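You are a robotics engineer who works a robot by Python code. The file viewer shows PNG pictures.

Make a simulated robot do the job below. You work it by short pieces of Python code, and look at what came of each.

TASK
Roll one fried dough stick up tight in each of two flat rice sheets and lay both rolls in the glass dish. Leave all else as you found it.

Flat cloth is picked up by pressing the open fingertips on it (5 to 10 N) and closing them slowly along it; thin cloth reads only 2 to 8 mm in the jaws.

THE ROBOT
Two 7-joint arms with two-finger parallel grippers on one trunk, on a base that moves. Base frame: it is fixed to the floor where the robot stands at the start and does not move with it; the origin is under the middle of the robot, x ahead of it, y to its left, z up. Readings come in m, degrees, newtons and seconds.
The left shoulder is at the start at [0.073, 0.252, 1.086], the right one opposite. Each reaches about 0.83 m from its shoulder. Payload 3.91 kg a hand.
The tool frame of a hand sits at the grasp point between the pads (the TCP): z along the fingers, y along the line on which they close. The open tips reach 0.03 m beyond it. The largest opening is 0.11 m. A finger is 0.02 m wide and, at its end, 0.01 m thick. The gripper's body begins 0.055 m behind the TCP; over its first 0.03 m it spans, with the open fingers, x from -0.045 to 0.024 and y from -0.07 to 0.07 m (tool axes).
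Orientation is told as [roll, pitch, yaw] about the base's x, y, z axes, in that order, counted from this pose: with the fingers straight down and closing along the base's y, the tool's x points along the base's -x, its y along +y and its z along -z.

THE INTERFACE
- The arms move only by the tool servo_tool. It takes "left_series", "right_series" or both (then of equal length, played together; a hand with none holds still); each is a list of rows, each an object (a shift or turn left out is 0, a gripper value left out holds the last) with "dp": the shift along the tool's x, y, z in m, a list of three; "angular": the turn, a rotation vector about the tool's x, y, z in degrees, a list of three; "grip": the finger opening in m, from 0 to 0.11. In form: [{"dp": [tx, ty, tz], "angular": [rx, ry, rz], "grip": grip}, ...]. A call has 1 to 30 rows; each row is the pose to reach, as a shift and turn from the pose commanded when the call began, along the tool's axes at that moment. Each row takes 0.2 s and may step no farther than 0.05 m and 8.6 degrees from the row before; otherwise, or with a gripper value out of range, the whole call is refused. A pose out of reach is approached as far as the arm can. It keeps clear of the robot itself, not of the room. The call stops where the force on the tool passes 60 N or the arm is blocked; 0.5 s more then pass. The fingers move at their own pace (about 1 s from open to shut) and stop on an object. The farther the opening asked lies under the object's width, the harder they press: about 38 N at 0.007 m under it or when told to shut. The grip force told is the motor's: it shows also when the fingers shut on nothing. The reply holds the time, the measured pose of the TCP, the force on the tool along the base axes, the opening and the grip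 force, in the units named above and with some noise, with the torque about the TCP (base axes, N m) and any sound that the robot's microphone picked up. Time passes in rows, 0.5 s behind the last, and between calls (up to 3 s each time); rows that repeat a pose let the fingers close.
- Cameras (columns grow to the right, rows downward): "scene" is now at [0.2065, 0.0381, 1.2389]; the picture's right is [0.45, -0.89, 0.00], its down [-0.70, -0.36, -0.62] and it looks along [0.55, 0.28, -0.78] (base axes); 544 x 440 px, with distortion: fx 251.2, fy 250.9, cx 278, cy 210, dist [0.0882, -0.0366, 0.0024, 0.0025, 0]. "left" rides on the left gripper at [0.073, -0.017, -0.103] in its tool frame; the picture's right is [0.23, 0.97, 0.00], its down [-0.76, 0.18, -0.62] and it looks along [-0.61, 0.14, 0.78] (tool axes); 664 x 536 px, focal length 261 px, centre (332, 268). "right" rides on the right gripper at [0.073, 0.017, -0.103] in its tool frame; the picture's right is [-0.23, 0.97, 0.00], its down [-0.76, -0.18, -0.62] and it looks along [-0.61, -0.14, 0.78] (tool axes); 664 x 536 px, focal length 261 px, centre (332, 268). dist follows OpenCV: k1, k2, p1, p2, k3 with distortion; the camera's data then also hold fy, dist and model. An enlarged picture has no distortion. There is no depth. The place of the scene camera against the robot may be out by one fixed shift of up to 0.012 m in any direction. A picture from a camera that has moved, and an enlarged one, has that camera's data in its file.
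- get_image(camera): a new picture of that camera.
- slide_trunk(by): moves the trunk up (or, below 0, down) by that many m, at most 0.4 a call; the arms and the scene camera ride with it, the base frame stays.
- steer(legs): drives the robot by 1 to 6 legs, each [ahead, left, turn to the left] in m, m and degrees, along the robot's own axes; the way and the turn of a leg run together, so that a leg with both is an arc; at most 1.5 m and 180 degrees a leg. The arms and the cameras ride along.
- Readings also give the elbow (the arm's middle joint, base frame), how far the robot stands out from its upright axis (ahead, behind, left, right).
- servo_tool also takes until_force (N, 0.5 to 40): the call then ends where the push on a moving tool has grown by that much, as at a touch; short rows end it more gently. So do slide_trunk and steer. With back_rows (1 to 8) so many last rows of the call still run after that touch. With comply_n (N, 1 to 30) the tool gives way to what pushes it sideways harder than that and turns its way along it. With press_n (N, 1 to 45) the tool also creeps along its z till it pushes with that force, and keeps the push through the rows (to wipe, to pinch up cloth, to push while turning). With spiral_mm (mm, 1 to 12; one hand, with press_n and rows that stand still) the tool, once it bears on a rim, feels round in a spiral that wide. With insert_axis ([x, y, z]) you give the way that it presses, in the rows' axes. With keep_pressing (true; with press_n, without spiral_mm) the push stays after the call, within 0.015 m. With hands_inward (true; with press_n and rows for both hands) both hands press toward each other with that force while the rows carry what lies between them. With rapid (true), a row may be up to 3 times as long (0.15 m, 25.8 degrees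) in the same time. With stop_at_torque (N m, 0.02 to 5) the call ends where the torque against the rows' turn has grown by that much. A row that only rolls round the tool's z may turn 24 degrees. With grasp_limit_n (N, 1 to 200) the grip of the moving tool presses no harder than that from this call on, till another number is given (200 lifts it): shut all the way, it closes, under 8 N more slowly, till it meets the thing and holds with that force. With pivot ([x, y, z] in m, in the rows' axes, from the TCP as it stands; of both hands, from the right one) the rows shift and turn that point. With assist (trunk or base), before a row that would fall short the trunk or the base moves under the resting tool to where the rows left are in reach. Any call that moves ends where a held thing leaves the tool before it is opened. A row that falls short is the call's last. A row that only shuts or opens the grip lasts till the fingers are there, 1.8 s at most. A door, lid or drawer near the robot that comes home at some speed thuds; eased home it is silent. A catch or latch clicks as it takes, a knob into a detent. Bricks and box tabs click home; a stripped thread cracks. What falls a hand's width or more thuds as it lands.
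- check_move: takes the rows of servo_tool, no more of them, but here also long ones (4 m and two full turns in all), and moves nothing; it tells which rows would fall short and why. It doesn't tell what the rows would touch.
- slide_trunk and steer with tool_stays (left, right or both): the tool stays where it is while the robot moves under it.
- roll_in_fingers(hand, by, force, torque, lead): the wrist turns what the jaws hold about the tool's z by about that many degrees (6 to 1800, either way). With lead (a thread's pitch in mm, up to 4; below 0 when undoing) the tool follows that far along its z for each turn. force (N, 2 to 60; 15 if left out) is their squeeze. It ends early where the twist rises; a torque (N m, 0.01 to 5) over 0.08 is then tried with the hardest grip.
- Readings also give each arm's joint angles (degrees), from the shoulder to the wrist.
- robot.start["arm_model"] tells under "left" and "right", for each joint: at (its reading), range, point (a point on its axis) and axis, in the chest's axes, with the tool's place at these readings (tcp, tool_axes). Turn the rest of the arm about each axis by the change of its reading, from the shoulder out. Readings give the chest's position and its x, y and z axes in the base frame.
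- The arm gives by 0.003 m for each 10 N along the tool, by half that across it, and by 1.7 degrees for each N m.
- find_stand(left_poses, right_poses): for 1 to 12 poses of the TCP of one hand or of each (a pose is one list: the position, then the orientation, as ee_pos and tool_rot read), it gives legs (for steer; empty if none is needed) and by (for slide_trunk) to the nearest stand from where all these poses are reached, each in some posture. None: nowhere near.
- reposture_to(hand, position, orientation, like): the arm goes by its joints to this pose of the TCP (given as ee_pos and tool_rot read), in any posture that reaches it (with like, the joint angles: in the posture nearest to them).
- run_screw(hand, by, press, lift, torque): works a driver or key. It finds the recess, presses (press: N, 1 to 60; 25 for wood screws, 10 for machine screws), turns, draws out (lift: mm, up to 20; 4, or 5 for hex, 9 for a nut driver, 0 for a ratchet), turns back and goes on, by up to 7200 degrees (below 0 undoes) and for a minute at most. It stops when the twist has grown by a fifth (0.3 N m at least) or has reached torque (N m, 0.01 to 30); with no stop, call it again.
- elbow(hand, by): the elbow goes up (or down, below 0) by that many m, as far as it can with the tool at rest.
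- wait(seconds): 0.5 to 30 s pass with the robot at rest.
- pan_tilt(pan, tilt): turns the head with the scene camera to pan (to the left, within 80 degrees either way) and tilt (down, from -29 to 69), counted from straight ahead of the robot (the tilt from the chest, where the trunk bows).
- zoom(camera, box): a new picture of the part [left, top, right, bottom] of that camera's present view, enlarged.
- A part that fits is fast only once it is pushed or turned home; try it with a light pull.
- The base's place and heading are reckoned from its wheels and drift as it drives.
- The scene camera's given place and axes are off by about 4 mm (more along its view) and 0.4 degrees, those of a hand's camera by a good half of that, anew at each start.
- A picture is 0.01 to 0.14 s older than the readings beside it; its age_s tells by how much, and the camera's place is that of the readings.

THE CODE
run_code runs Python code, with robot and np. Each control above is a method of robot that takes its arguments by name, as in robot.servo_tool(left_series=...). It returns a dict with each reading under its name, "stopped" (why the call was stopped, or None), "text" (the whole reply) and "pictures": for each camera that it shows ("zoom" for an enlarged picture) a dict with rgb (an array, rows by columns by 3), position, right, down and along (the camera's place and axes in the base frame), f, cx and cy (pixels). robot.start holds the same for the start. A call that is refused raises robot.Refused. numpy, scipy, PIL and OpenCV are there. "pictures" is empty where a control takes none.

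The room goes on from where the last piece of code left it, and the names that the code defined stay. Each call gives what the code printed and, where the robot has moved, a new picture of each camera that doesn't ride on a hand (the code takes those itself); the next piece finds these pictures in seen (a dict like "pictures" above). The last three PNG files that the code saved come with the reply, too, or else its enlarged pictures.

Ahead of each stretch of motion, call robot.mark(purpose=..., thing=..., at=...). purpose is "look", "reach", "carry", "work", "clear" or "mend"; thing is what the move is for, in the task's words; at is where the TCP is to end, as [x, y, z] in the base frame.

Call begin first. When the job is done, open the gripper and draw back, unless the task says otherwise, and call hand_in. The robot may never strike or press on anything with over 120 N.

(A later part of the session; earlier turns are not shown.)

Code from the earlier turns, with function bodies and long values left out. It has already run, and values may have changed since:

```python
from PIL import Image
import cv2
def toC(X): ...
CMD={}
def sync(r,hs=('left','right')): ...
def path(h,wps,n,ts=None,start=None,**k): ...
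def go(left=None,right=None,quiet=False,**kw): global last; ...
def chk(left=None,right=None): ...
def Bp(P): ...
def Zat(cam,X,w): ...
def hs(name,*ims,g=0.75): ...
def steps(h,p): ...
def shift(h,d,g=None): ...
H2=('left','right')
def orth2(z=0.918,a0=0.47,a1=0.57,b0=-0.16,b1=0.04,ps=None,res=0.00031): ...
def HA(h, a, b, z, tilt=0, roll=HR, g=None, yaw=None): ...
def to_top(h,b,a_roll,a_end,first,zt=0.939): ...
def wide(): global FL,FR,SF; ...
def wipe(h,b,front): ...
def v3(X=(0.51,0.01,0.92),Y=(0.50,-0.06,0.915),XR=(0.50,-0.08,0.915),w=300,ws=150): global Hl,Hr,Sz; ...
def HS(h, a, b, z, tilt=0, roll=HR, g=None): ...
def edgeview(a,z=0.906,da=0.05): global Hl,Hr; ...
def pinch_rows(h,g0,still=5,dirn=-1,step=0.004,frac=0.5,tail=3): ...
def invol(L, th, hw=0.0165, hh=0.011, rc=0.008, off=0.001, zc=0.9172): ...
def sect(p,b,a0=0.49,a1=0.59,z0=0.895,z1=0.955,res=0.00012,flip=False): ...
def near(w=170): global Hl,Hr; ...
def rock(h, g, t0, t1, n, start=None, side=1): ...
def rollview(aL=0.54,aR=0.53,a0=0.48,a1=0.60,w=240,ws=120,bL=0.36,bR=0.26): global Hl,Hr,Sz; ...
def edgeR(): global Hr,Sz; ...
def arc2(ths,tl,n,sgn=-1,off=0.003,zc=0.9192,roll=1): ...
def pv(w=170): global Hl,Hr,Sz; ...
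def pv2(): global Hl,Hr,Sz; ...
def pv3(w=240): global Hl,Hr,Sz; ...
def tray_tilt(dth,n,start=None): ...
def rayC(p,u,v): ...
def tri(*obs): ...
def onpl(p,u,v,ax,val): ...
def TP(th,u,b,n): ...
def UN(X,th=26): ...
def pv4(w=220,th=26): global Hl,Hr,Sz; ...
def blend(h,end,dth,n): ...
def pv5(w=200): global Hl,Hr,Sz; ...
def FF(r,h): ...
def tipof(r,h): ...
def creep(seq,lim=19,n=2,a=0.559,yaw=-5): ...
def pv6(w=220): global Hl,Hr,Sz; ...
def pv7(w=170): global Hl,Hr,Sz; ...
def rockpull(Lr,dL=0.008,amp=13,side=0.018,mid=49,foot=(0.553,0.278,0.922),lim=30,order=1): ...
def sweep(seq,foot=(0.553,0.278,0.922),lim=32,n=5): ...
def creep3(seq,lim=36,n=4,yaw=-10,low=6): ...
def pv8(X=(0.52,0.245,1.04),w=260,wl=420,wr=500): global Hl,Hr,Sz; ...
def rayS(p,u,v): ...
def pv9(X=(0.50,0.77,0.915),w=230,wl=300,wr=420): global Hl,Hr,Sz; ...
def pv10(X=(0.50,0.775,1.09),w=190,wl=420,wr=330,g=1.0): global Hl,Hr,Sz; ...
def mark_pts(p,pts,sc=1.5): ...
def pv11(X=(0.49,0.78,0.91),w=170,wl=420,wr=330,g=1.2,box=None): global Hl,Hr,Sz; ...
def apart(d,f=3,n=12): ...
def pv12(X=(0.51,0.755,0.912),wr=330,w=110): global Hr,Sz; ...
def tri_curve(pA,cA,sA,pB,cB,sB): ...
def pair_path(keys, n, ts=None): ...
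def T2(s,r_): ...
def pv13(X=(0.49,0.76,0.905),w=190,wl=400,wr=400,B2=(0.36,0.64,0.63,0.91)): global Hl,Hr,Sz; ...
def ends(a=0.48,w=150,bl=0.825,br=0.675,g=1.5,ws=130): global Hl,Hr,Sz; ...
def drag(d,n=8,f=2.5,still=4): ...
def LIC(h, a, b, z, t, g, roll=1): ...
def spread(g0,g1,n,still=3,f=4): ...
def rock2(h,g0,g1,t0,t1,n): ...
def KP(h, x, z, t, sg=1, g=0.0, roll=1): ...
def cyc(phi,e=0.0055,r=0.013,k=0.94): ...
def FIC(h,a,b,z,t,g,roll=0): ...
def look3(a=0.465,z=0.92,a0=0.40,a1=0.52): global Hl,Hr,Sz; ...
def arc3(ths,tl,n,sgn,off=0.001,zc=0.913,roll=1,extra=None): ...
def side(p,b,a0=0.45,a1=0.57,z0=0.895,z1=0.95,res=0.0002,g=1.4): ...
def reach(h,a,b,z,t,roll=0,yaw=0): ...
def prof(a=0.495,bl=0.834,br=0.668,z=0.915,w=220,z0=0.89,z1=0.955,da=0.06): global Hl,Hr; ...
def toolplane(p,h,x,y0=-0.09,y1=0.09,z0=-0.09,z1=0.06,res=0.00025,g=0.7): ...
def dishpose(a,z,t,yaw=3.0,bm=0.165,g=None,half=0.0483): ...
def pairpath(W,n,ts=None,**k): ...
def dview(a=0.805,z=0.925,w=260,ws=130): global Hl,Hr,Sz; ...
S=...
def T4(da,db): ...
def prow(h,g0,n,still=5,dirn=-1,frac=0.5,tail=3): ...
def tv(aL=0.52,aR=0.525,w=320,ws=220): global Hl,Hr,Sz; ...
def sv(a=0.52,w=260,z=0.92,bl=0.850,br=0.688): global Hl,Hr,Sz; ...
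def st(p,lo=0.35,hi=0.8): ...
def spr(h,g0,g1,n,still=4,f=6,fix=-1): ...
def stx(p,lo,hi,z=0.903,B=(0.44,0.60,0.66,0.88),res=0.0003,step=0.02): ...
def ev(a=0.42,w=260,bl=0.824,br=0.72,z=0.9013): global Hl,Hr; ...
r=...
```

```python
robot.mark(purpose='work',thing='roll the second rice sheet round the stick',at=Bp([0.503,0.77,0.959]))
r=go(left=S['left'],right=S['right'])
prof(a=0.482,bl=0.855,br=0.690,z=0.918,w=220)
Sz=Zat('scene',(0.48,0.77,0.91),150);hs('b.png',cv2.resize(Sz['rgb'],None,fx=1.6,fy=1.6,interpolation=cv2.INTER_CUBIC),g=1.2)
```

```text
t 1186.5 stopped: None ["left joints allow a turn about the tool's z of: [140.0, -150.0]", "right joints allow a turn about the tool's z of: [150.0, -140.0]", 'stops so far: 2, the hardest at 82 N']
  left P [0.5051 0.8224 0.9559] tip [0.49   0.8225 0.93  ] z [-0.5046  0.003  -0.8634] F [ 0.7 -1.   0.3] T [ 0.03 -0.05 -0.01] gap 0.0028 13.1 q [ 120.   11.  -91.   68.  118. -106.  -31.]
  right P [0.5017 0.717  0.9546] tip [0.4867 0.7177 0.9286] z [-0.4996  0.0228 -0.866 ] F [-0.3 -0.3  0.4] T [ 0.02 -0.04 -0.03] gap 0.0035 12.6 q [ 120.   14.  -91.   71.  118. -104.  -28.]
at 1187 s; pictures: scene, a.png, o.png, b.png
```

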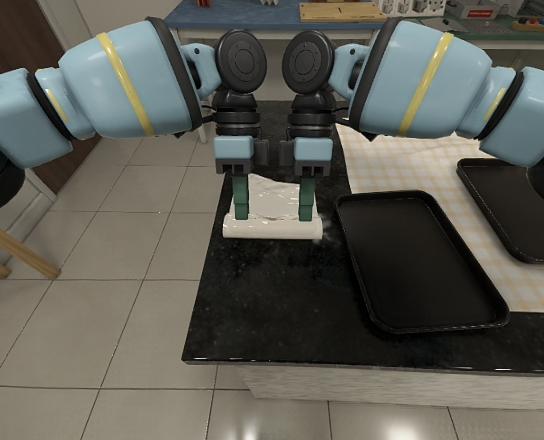

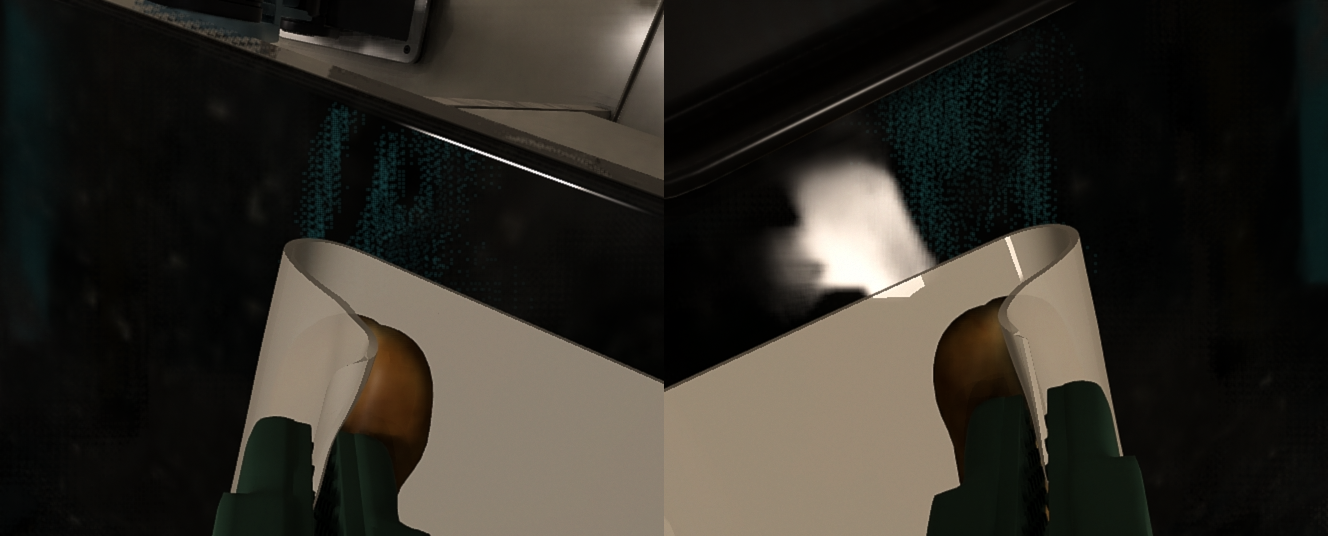

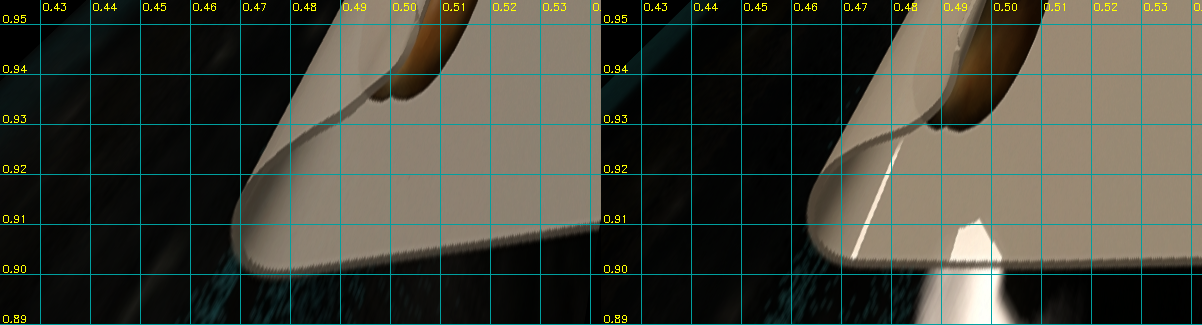

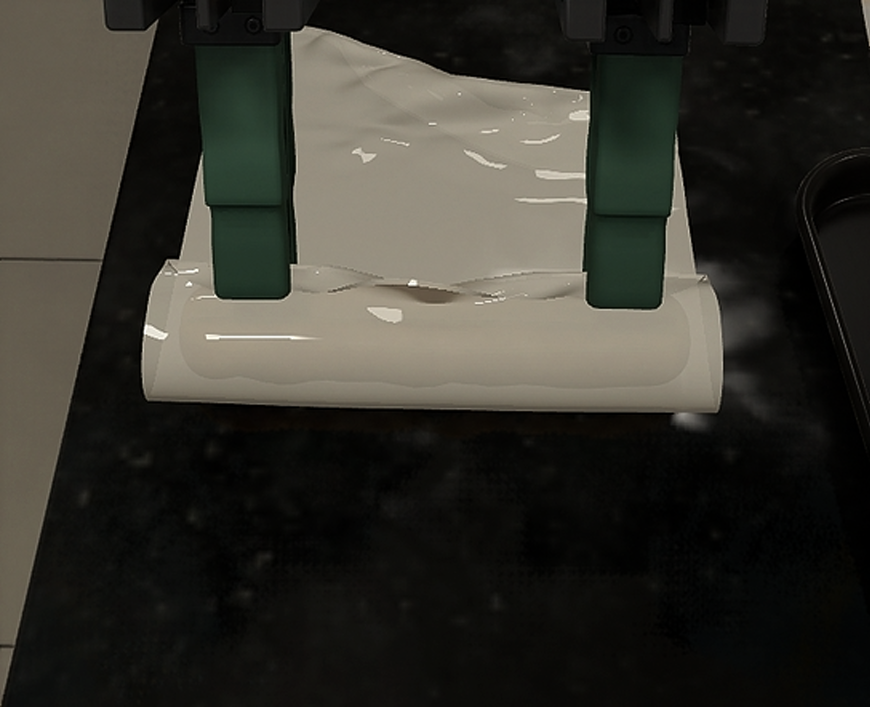

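```python
for h in H2:
    P,R,_=CMD[h];ax=-R[:,2];d=np.array([0.0055,0,0.0005])
    S[h]=[(P+d*0.4,R,None),(P+d*0.8,R,None),(P+d,R,None),(P+d,R,None),(P+d,R,0.007),(P+d,R,0.011),(P+d+ax*0.003+[0.002,0,0],R,0.011),(P+d+ax*0.010+[0.005,0,0],R,0.011),(P+d+ax*0.018+[0.008,0,0],R,0.011)]
r=go(left=S['left'],right=S['right'])
prof(a=0.484,bl=0.855,br=0.690,z=0.918,w=220)
Sz=Zat('scene',(0.52,0.77,0.91),150);hs('b.png',cv2.resize(Sz['rgb'],None,fx=1.6,fy=1.6,interpolation=cv2.INTER_CUBIC),g=1.2)
```

```text
t 1189.0 stopped: None ["left joints allow a turn about the tool's z of: [140.0, -150.0]", "right joints allow a turn about the tool's z of: [150.0, -140.0]", 'stops so far: 2, the hardest at 82 N']
  left P [0.5283 0.8215 0.9734] tip [0.5131 0.8216 0.9475] z [-0.5046  0.003  -0.8634] F [-0.3 -0.6 -0.3] T [-0.   -0.03  0.  ] gap 0.011 0.0 q [ 123.    8.  -93.   60.  119. -109.  -36.]
  right P [0.5233 0.7166 0.9739] tip [0.5083 0.7173 0.9479] z [-0.4996  0.0228 -0.866 ] F [-0.2  0.9  1.1] T [0.03 0.01 0.  ] gap 0.0113 0.1 q [ 122.   11.  -90.   64.  118. -108.  -32.]
at 1189 s; pictures: scene, a.png, o.png, b.png
```

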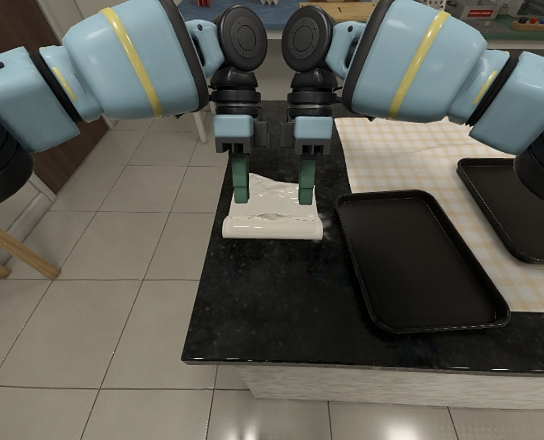

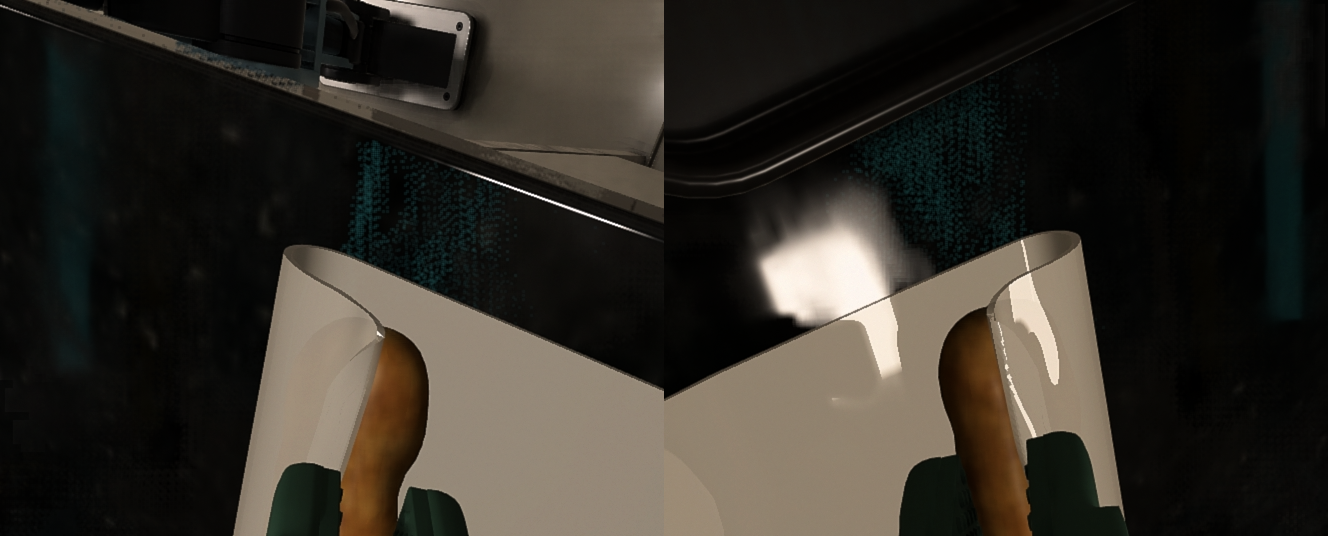

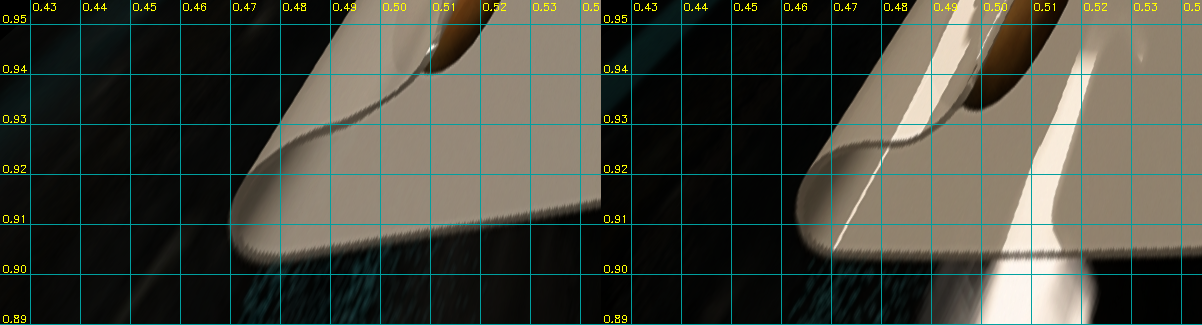

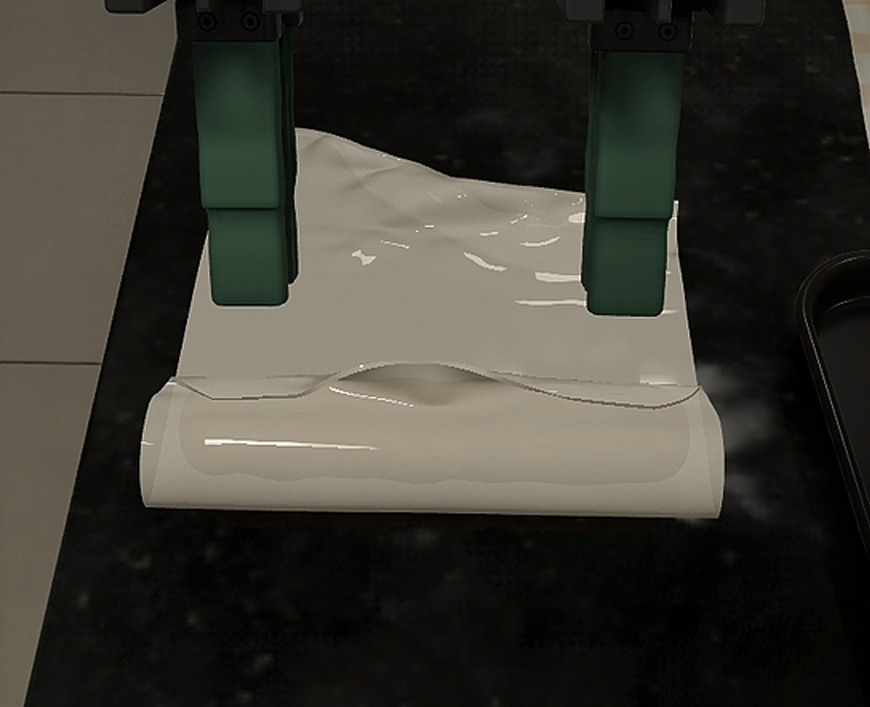

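```python
robot.mark(purpose='reach',thing='far edge of the second rice sheet',at=Bp([0.603,0.771,0.932]))
sL=[(p,q,0.045) for p,q,g in path('left',[FIC('left',0.60,0.824,0.94,12,0.045,roll=1),FIC('left',0.6385,0.824,0.9095,1.8,0.045,roll=0.7)],11)]
sR=[(p,q,0.020) for p,q,g in path('right',[FIC('right',0.57,0.718,0.94,14,0.020,roll=1),FIC('right',0.604,0.718,0.9105,3.3,0.020,roll=0.7)],11)]
print(steps('left',sL));chk(left=sL,right=sR)
r=go(left=sL,right=sR)
ev(a=0.605,w=300,bl=0.824,br=0.718)
```

```text
(np.float64(0.015121571950144932), np.float64(3.6237561024404856))
every row is in reach
t 1191.6 stopped: None ["left joints allow a turn about the tool's z of: [130.0, -140.0]", "right joints allow a turn about the tool's z of: [160.0, -130.0]", 'stops so far: 2, the hardest at 82 N']
  left P [0.6192 0.825  0.9372] tip [0.6182 0.8249 0.9072] z [-0.0333 -0.0044 -0.9994] F [-0.3 -0.3  1. ] T [-0.   -0.03  0.03] gap 0.0451 0.1 q [124.   8. -98.  60. 100. -88. -41.]
  right P [0.5971 0.7187 0.9382] tip [0.5953 0.7191 0.9083] z [-0.059   0.0137 -0.9982] F [-0.2  0.5  0.5] T [ 0.01 -0.01  0.  ] gap 0.0206 0.1 q [123.  12. -95.  67.  99. -89. -34.]
at 1192 s; pictures: scene, a.png, o.png
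```

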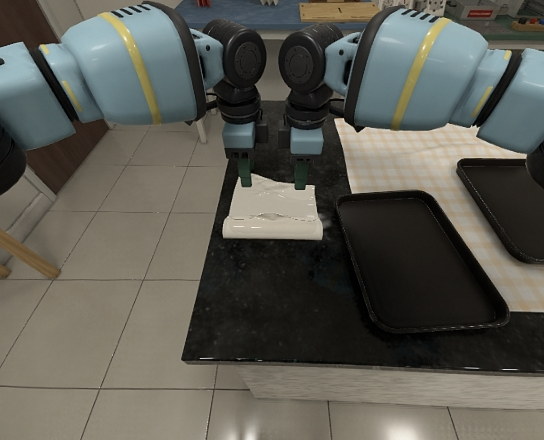

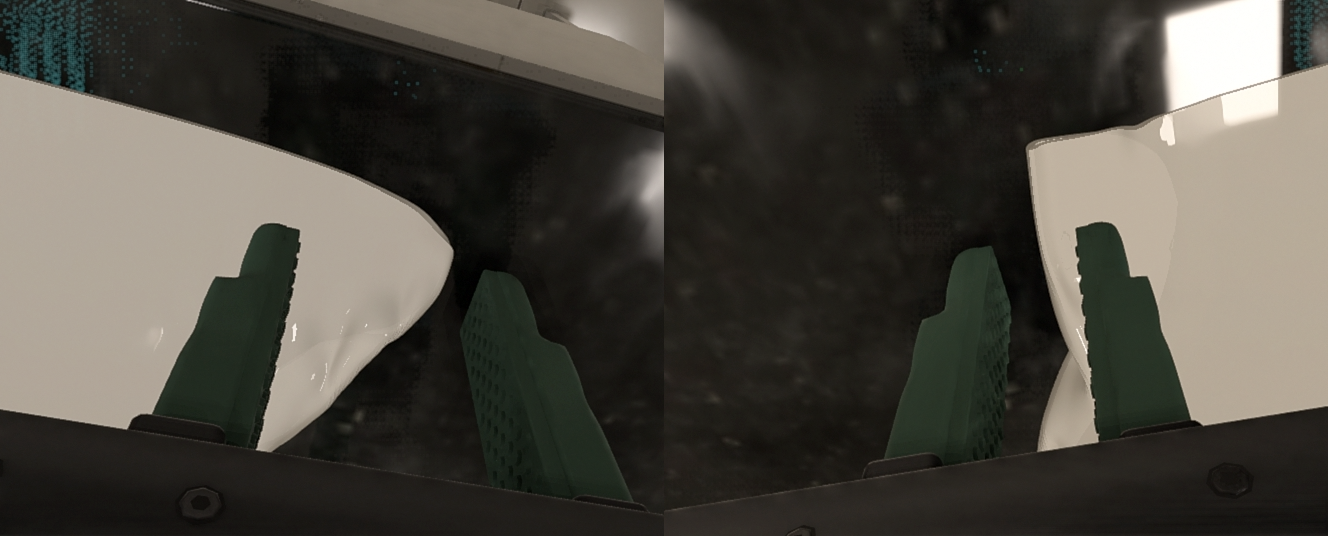

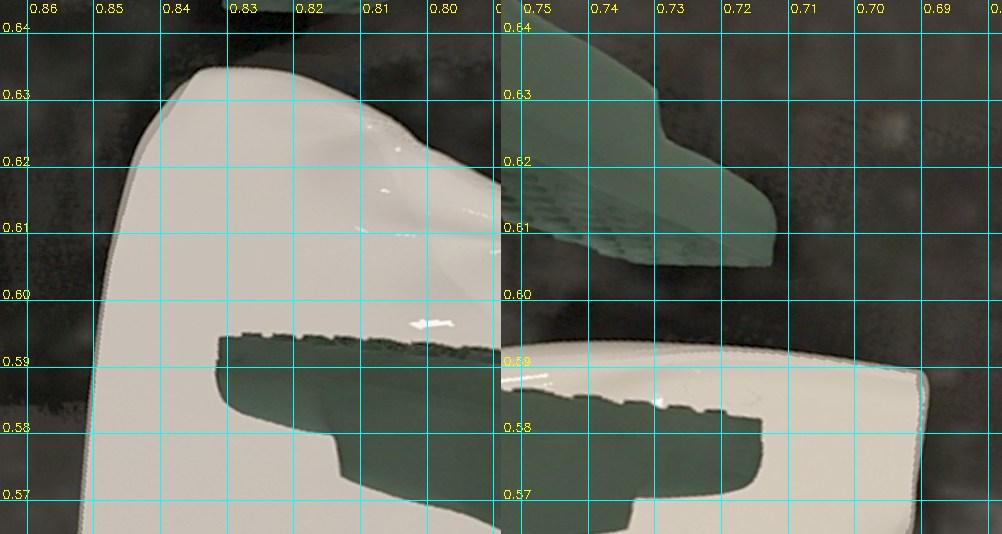

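```python
sync(r)
r=go(left=path('left',[shift('left',[-0.002,0,-0.0042])],3),right=path('right',[shift('right',[-0.0025,0,-0.0042])],3))
robot.mark(purpose='work',thing='pinch the far edge of the second rice sheet',at=Bp([0.59,0.771,0.932]))
r=go(left=prow('left',0.0451,10,still=4,dirn=-1,frac=0.47,tail=2),right=prow('right',0.0206,6,still=8,dirn=-1,frac=0.45,tail=2),press_n=5.5,grasp_limit_n=12)
ev(a=0.59,w=300,bl=0.824,br=0.718)
Sz=Zat('scene',(0.54,0.77,0.91),150);hs('b.png',cv2.resize(Sz['rgb'],None,fx=1.6,fy=1.6,interpolation=cv2.INTER_CUBIC),g=1.2)
```

```text
t 1192.5 stopped: None ["left joints allow a turn about the tool's z of: [130.0, -160.0]", "right joints allow a turn about the tool's z of: [160.0, -140.0]", 'stops so far: 2, the hardest at 82 N']
  left P [0.6171 0.8238 0.9337] tip [0.616  0.8238 0.9037] z [-0.0349 -0.0008 -0.9994] F [-0.4 -0.1 -0.2] T [ 0.01  0.01 -0.01] gap 0.0451 0.1 q [124.   8. -98.  60. 100. -87. -40.]
  right P [0.5946 0.7183 0.9351] tip [0.5928 0.7188 0.9052] z [-0.059   0.0137 -0.9982] F [-0.2  0.4  0.5] T [-0.03 -0.01  0.  ] gap 0.0206 0.3 q [123.  12. -95.  68.  98. -89. -33.]
t 1196.7 stopped: None ["left joints allow a turn about the tool's z of: [130.0, -150.0]", "right joints allow a turn about the tool's z of: [150.0, -140.0]", 'stops so far: 2, the hardest at 82 N']
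  left P [0.5975 0.8254 0.9318] tip [0.5965 0.8254 0.9018] z [-0.035  -0.0025 -0.9994] F [-1.4 -0.7  5.3] T [-0.    0.06  0.02] gap 0.0039 10.5 q [124.  11. -98.  68.  99. -87. -36.]
  right P [0.5858 0.7192 0.9327] tip [0.5841 0.7196 0.9027] z [-0.0556  0.0132 -0.9984] F [ 1.  -0.9  6.1] T [-0.02 -0.01  0.01] gap 0.0034 12.6 q [122.  13. -95.  71.  98. -89. -32.]
at 1197 s; pictures: scene, a.png, o.png, b.png
```

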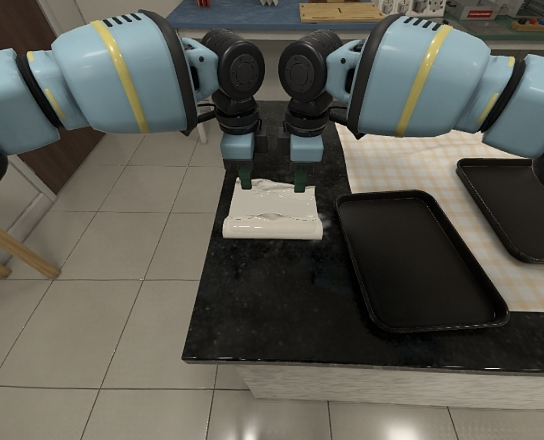

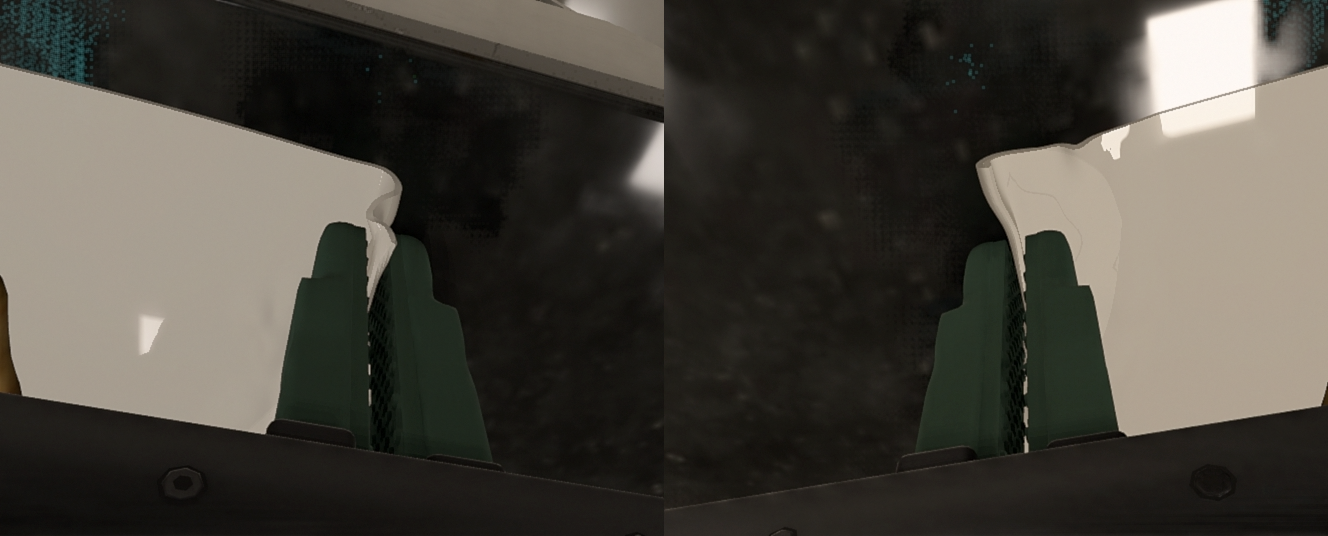

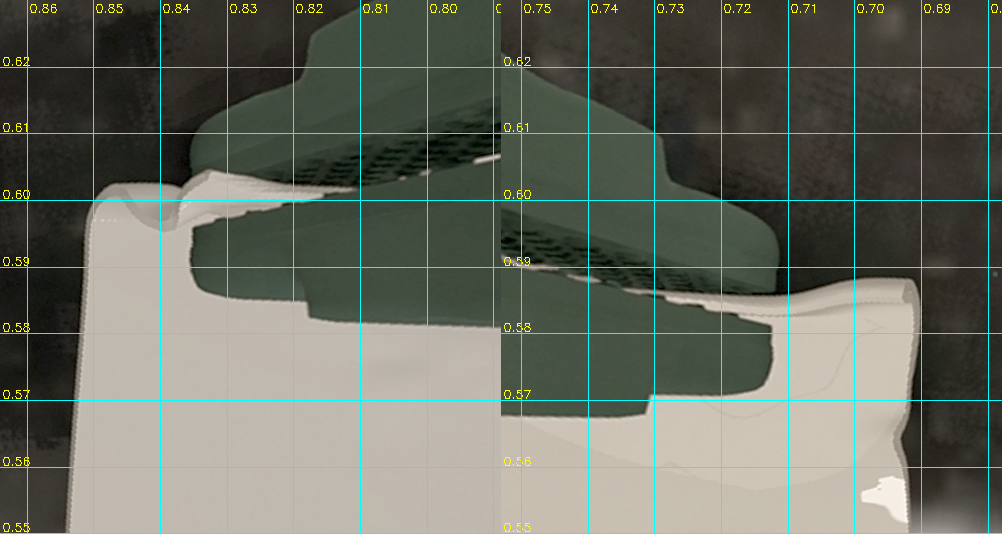

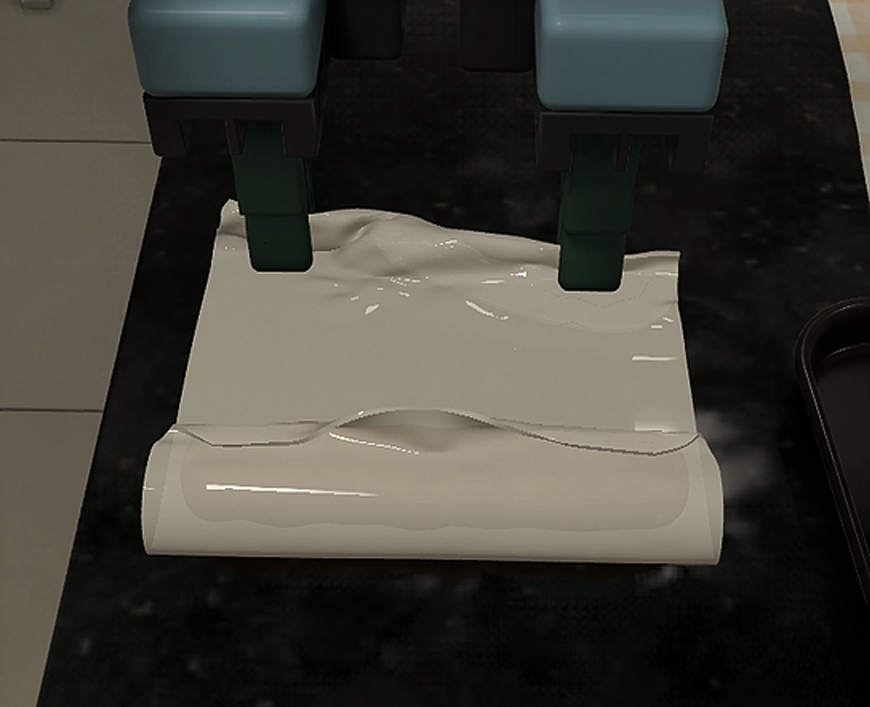

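```python
Hl=Zat('left',(0.495,0.83,0.912),200);Hr=Zat('right',(0.495,0.71,0.912),200)
Bq=(0.45,0.53,0.68,0.865)
Image.fromarray(np.hstack([stx(p,0,0.8,z=0.9125,B=Bq,res=0.0003,step=0.01) for p in (Hl,Hr)])).save('c.png')
for h in H2: CMD[h]=(CMD[h][0],CMD[h][1],0.0)
C={'left':(0.4835,0.8275),'right':(0.4815,0.7222)}
LL={'left':0.1110,'right':0.1006}
arc3([15,40,70,100],[3,-2,-10,-18],16,+1,off=0.001,zc=0.9125)
robot.mark(purpose='work',thing='roll the second rice sheet round the stick',at=Bp([0.478,0.774,1.02]))
r=go(left=S['left'],right=S['right'])
prof(a=0.484,bl=0.855,br=0.690,z=0.935,w=260,z0=0.89,z1=1.0)
```

```text
left end [0.4861 0.8274 0.9979]
right end [0.4859 0.7221 0.9876]
(np.float64(0.015771960183521783), np.float64(2.3999827912007534)) (np.float64(0.014050812141036014), np.float64(2.389093828371558))
every row is in reach
t 1200.3 stopped: None ["left joints allow a turn about the tool's z of: [160.0, -140.0]", "right joints allow a turn about the tool's z of: [170.0, -170.0]", 'stops so far: 2, the hardest at 82 N']
  left P [0.4769 0.828  1.0246] tip [0.4859 0.8271 0.996 ] z [ 0.3015 -0.03   -0.953 ] F [-0.1 -0.1  0.4] T [-0.01  0.01 -0.03] gap 0.0034 9.7 q [138.  25. -95. 113.  90. -84.  -4.]
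  right P [0.4778 0.7215 1.0136] tip [0.4868 0.7218 0.985 ] z [ 0.3027  0.0092 -0.953 ] F [ 0.1  0.1 -0.4] T [-0.03  0.04 -0.04] gap 0.0033 11.9 q [134.  24. -92. 113.  87. -88.   1.]
at 1200 s; pictures: scene, c.png, a.png, o.png
```

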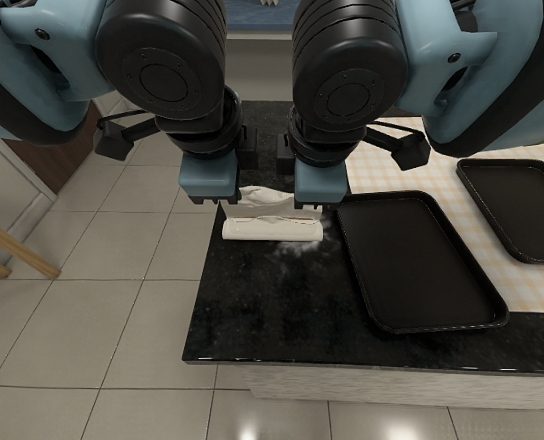

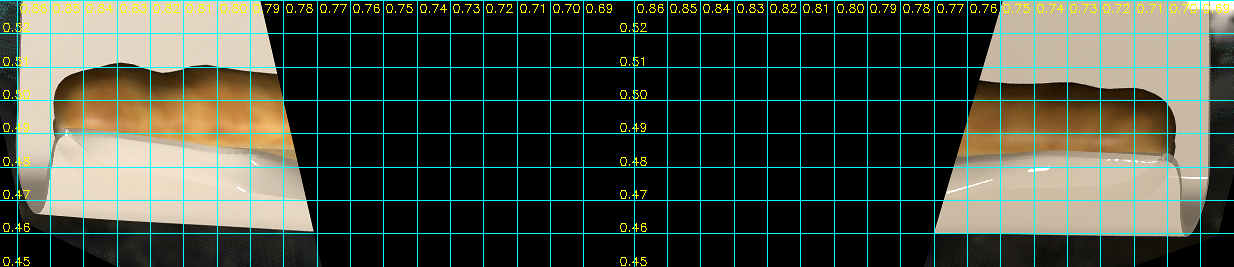

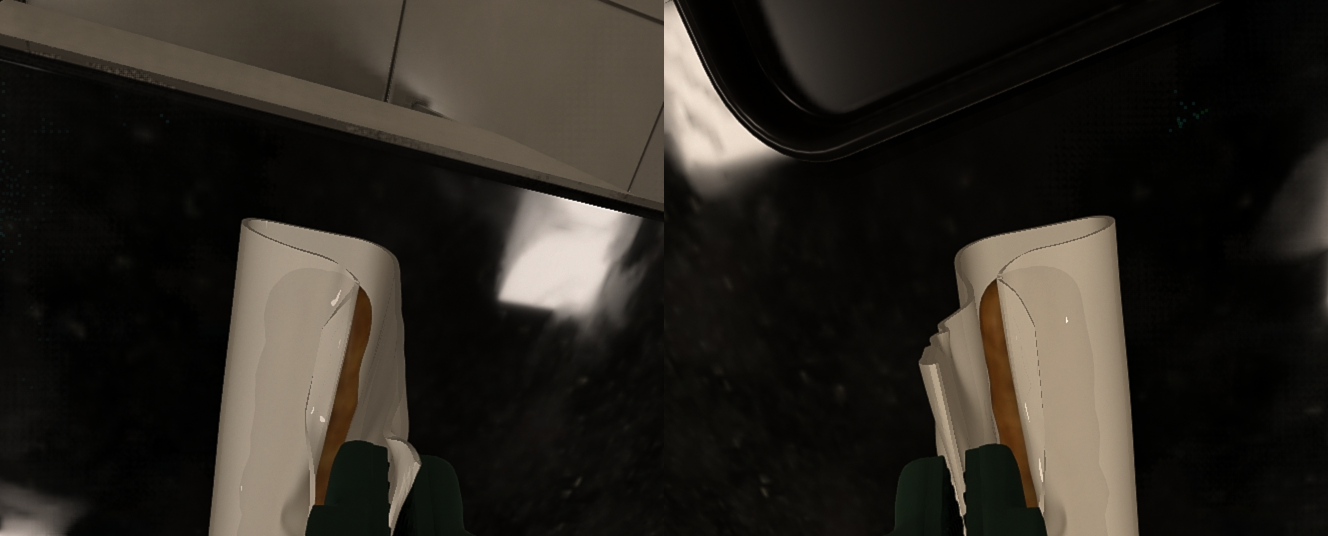

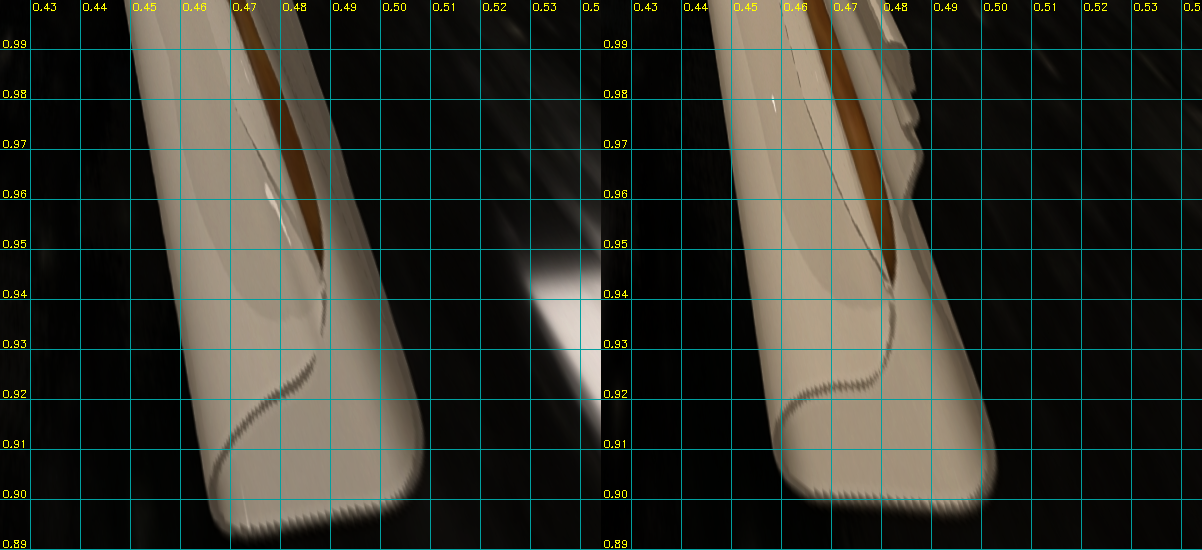

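```python
Sz=Zat('scene',(0.485,0.772,0.925),130)
im=Sz['rgb'].astype(float)/255
Image.fromarray(cv2.resize((np.clip((im-0.35)/0.45,0,1)*255).astype(np.uint8),None,fx=2,fy=2,interpolation=cv2.INTER_CUBIC)).save('b.png')
Hl=Zat('left',(0.48,0.81,0.915),200);Hr=Zat('right',(0.48,0.735,0.915),200)
Bq=(0.44,0.52,0.68,0.865)
Image.fromarray(np.vstack([stx(p,0.3,0.8,z=0.9125,B=Bq,res=0.0002,step=0.01) for p in (Hl,Hr,Sz)])).save('c.png')
print(toC(Hl['position']),toC(Hr['position']))
```

```text
[0.4322 0.9032 1.1146] [0.4291 0.6476 1.1057]
at 1200 s; pictures: b.png, c.png
```

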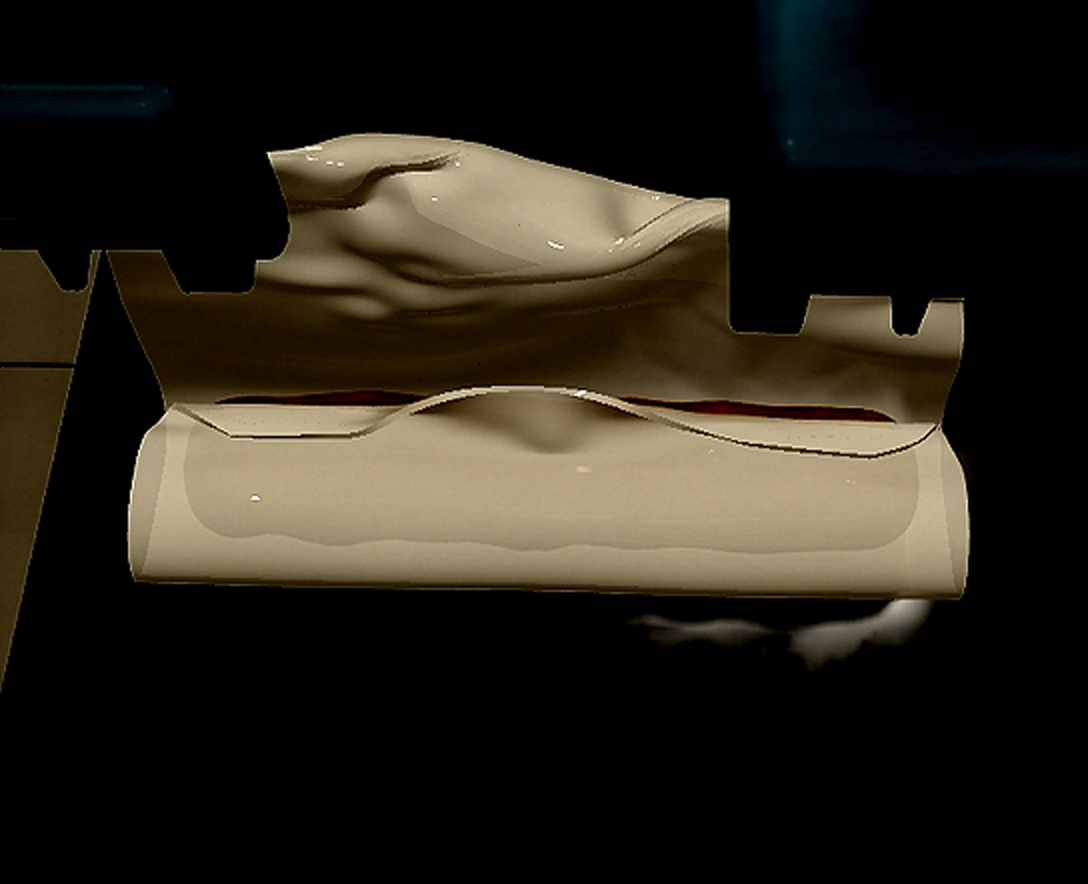

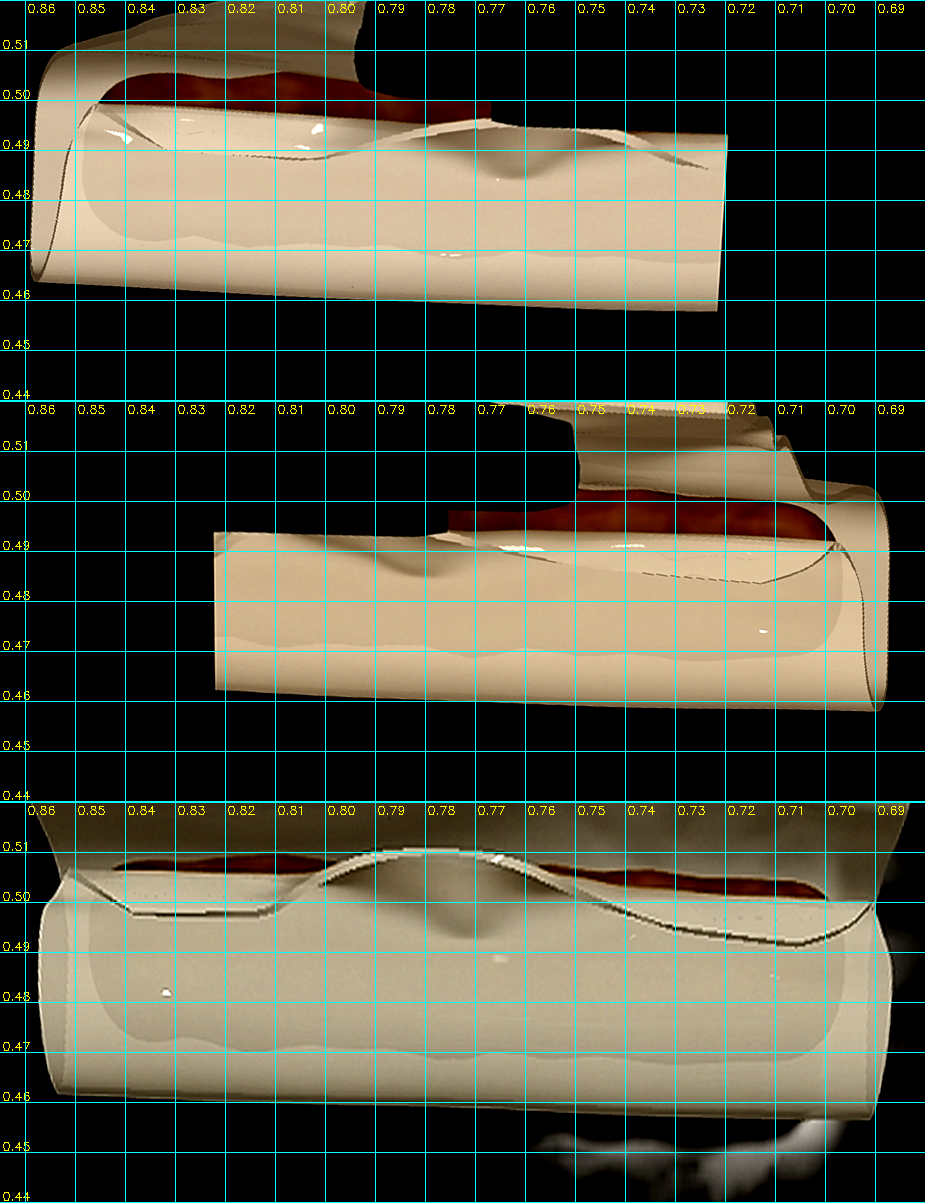

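```python
C={'left':(0.4875,0.8275),'right':(0.4850,0.7222)}
LL={'left':0.1070,'right':0.0971}
arc3([70,40,15,2],[-10,-3,1,2],14,+1,off=0.001,zc=0.9140)
robot.mark(purpose='mend',thing='snug the inner flap of the second roll',at=Bp([0.59,0.772,0.935]))
r=go(left=S['left'],right=S['right'])
Sz=Zat('scene',(0.52,0.772,0.915),150);hs('b.png',cv2.resize(Sz['rgb'],None,fx=1.6,fy=1.6,interpolation=cv2.INTER_CUBIC),g=1.3)
Image.fromarray(stx(Sz,0.3,0.8,z=0.9125,B=Bq,res=0.0002,step=0.01)).save('c.png')
```

```text
left end [0.5944 0.8247 0.9055]
right end [0.582  0.7197 0.9052]
(np.float64(0.017355652555987255), np.float64(2.4784315691479786)) (np.float64(0.01555396320356894), np.float64(2.481423419166673))
every row is in reach
t 1203.8 stopped: None ["left joints allow a turn about the tool's z of: [130.0, -150.0]", "right joints allow a turn about the tool's z of: [170.0, -140.0]", 'stops so far: 2, the hardest at 82 N']
  left P [0.5946 0.8232 0.9334] tip [0.5934 0.8226 0.9034] z [-0.039  -0.0198 -0.999 ] F [0.5 0.  1.1] T [-0.   -0.01  0.  ] gap 0.0034 9.7 q [124.  12. -98.  68. 100. -86. -36.]
  right P [0.5847 0.7185 0.9337] tip [0.5836 0.719  0.9037] z [-0.038   0.0167 -0.9991] F [-0.3 -0.7  3.6] T [ 0.01 -0.02  0.01] gap 0.0033 11.6 q [122.  14. -94.  73.  96. -88. -30.]
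at 1204 s; pictures: scene, b.png, c.png
```

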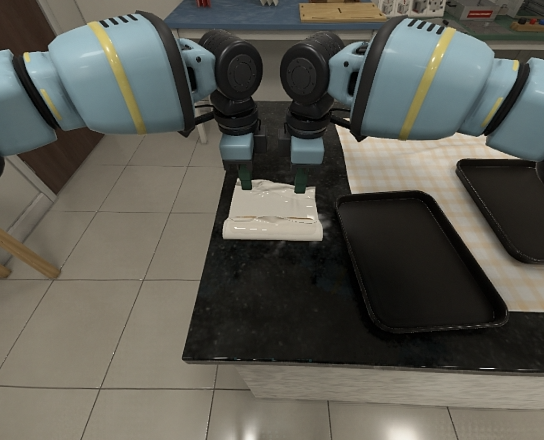

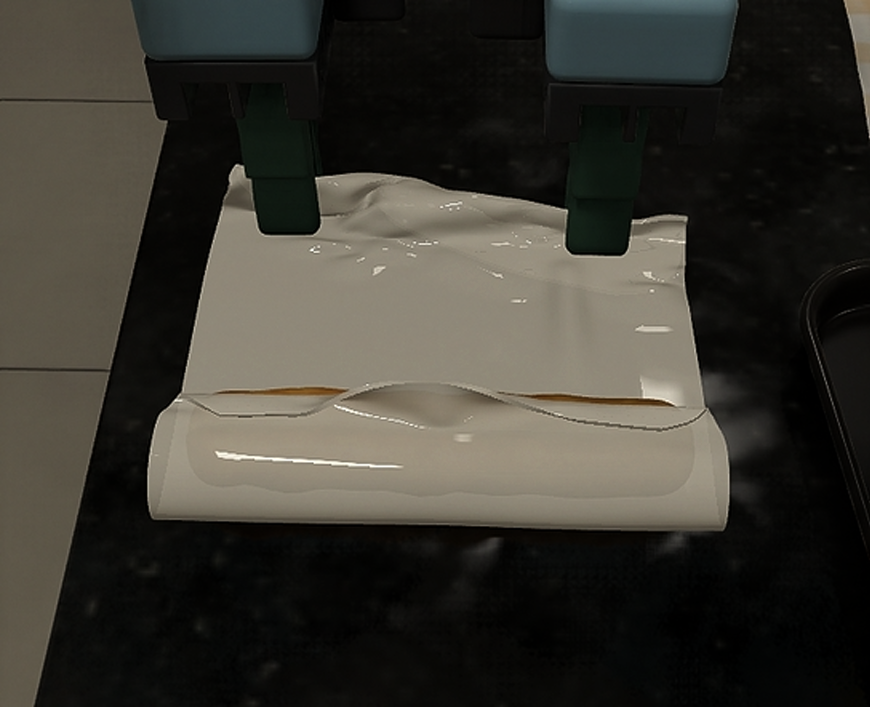

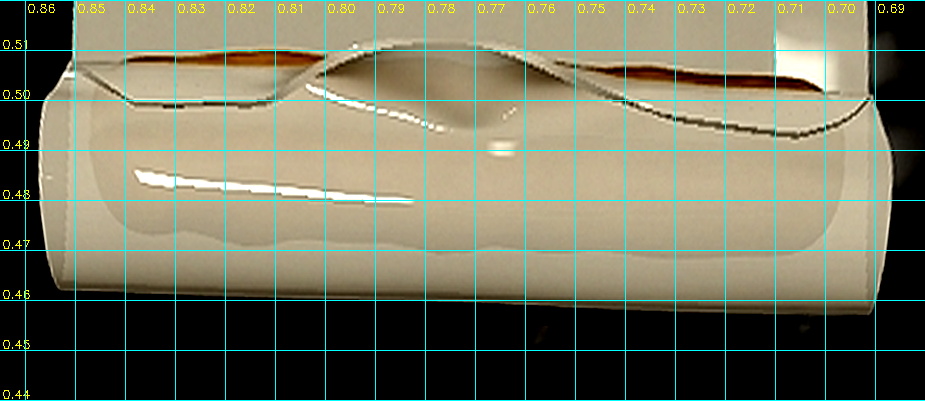

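```python
sync(r,['left']);P,R,_=CMD['left']
op=[(P,R,0.008),(P,R,0.012),(P+np.array([0,0,0.004]),R,0.012)]
pth=path('left',[HA('left',0.592,0.824,0.935,tilt=1,roll=1),HA('left',0.53,0.828,0.955,tilt=0,roll=1),HA('left',0.455,0.80,0.945,tilt=0,roll=0.5),HA('left',0.442,0.778,0.92,tilt=0,roll=0.3),HA('left',0.4445,0.775,0.9055,tilt=0,roll=0.3)],16,start=op[-1])
sL=op+[(p,q,(0.0 if i>=6 else None)) for i,(p,q,g) in enumerate(pth)]
chk(left=sL)
r=go(left=sL)
def iv():
    global Hl,Hr,Sz
    Hl=Zat('left',(0.475,0.81,0.912),330);Hr=Zat('right',(0.49,0.73,0.915),240);hs('a.png',Hl,Hr,g=1.2)
    Bq=(0.43,0.52,0.68,0.865)
    Sz=Zat('scene',(0.52,0.772,0.915),150);hs('b.png',cv2.resize(Sz['rgb'],None,fx=1.6,fy=1.6,interpolation=cv2.INTER_CUBIC),g=1.3)
    Image.fromarray(np.vstack([stx(p,0.1,0.8,z=0.9125,B=Bq,res=0.0002,step=0.01) for p in (Hl,Sz)])).save('c.png')
iv()
```

```text
every row is in reach
t 1208.1 stopped: None ["left joints allow a turn about the tool's z of: [160.0, -180.0]", 'stops so far: 2, the hardest at 82 N']
  left P [0.4449 0.7755 0.9346] tip [0.445  0.7754 0.9046] z [ 0.0052 -0.0036 -1.    ] F [0.4 0.5 0.6] T [-0.04 -0.03  0.01] gap 0.0001 0.0 q [128.  14. -98. 103.  97. -82.  -4.]
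at 1208 s; pictures: scene, a.png, b.png, c.png
```

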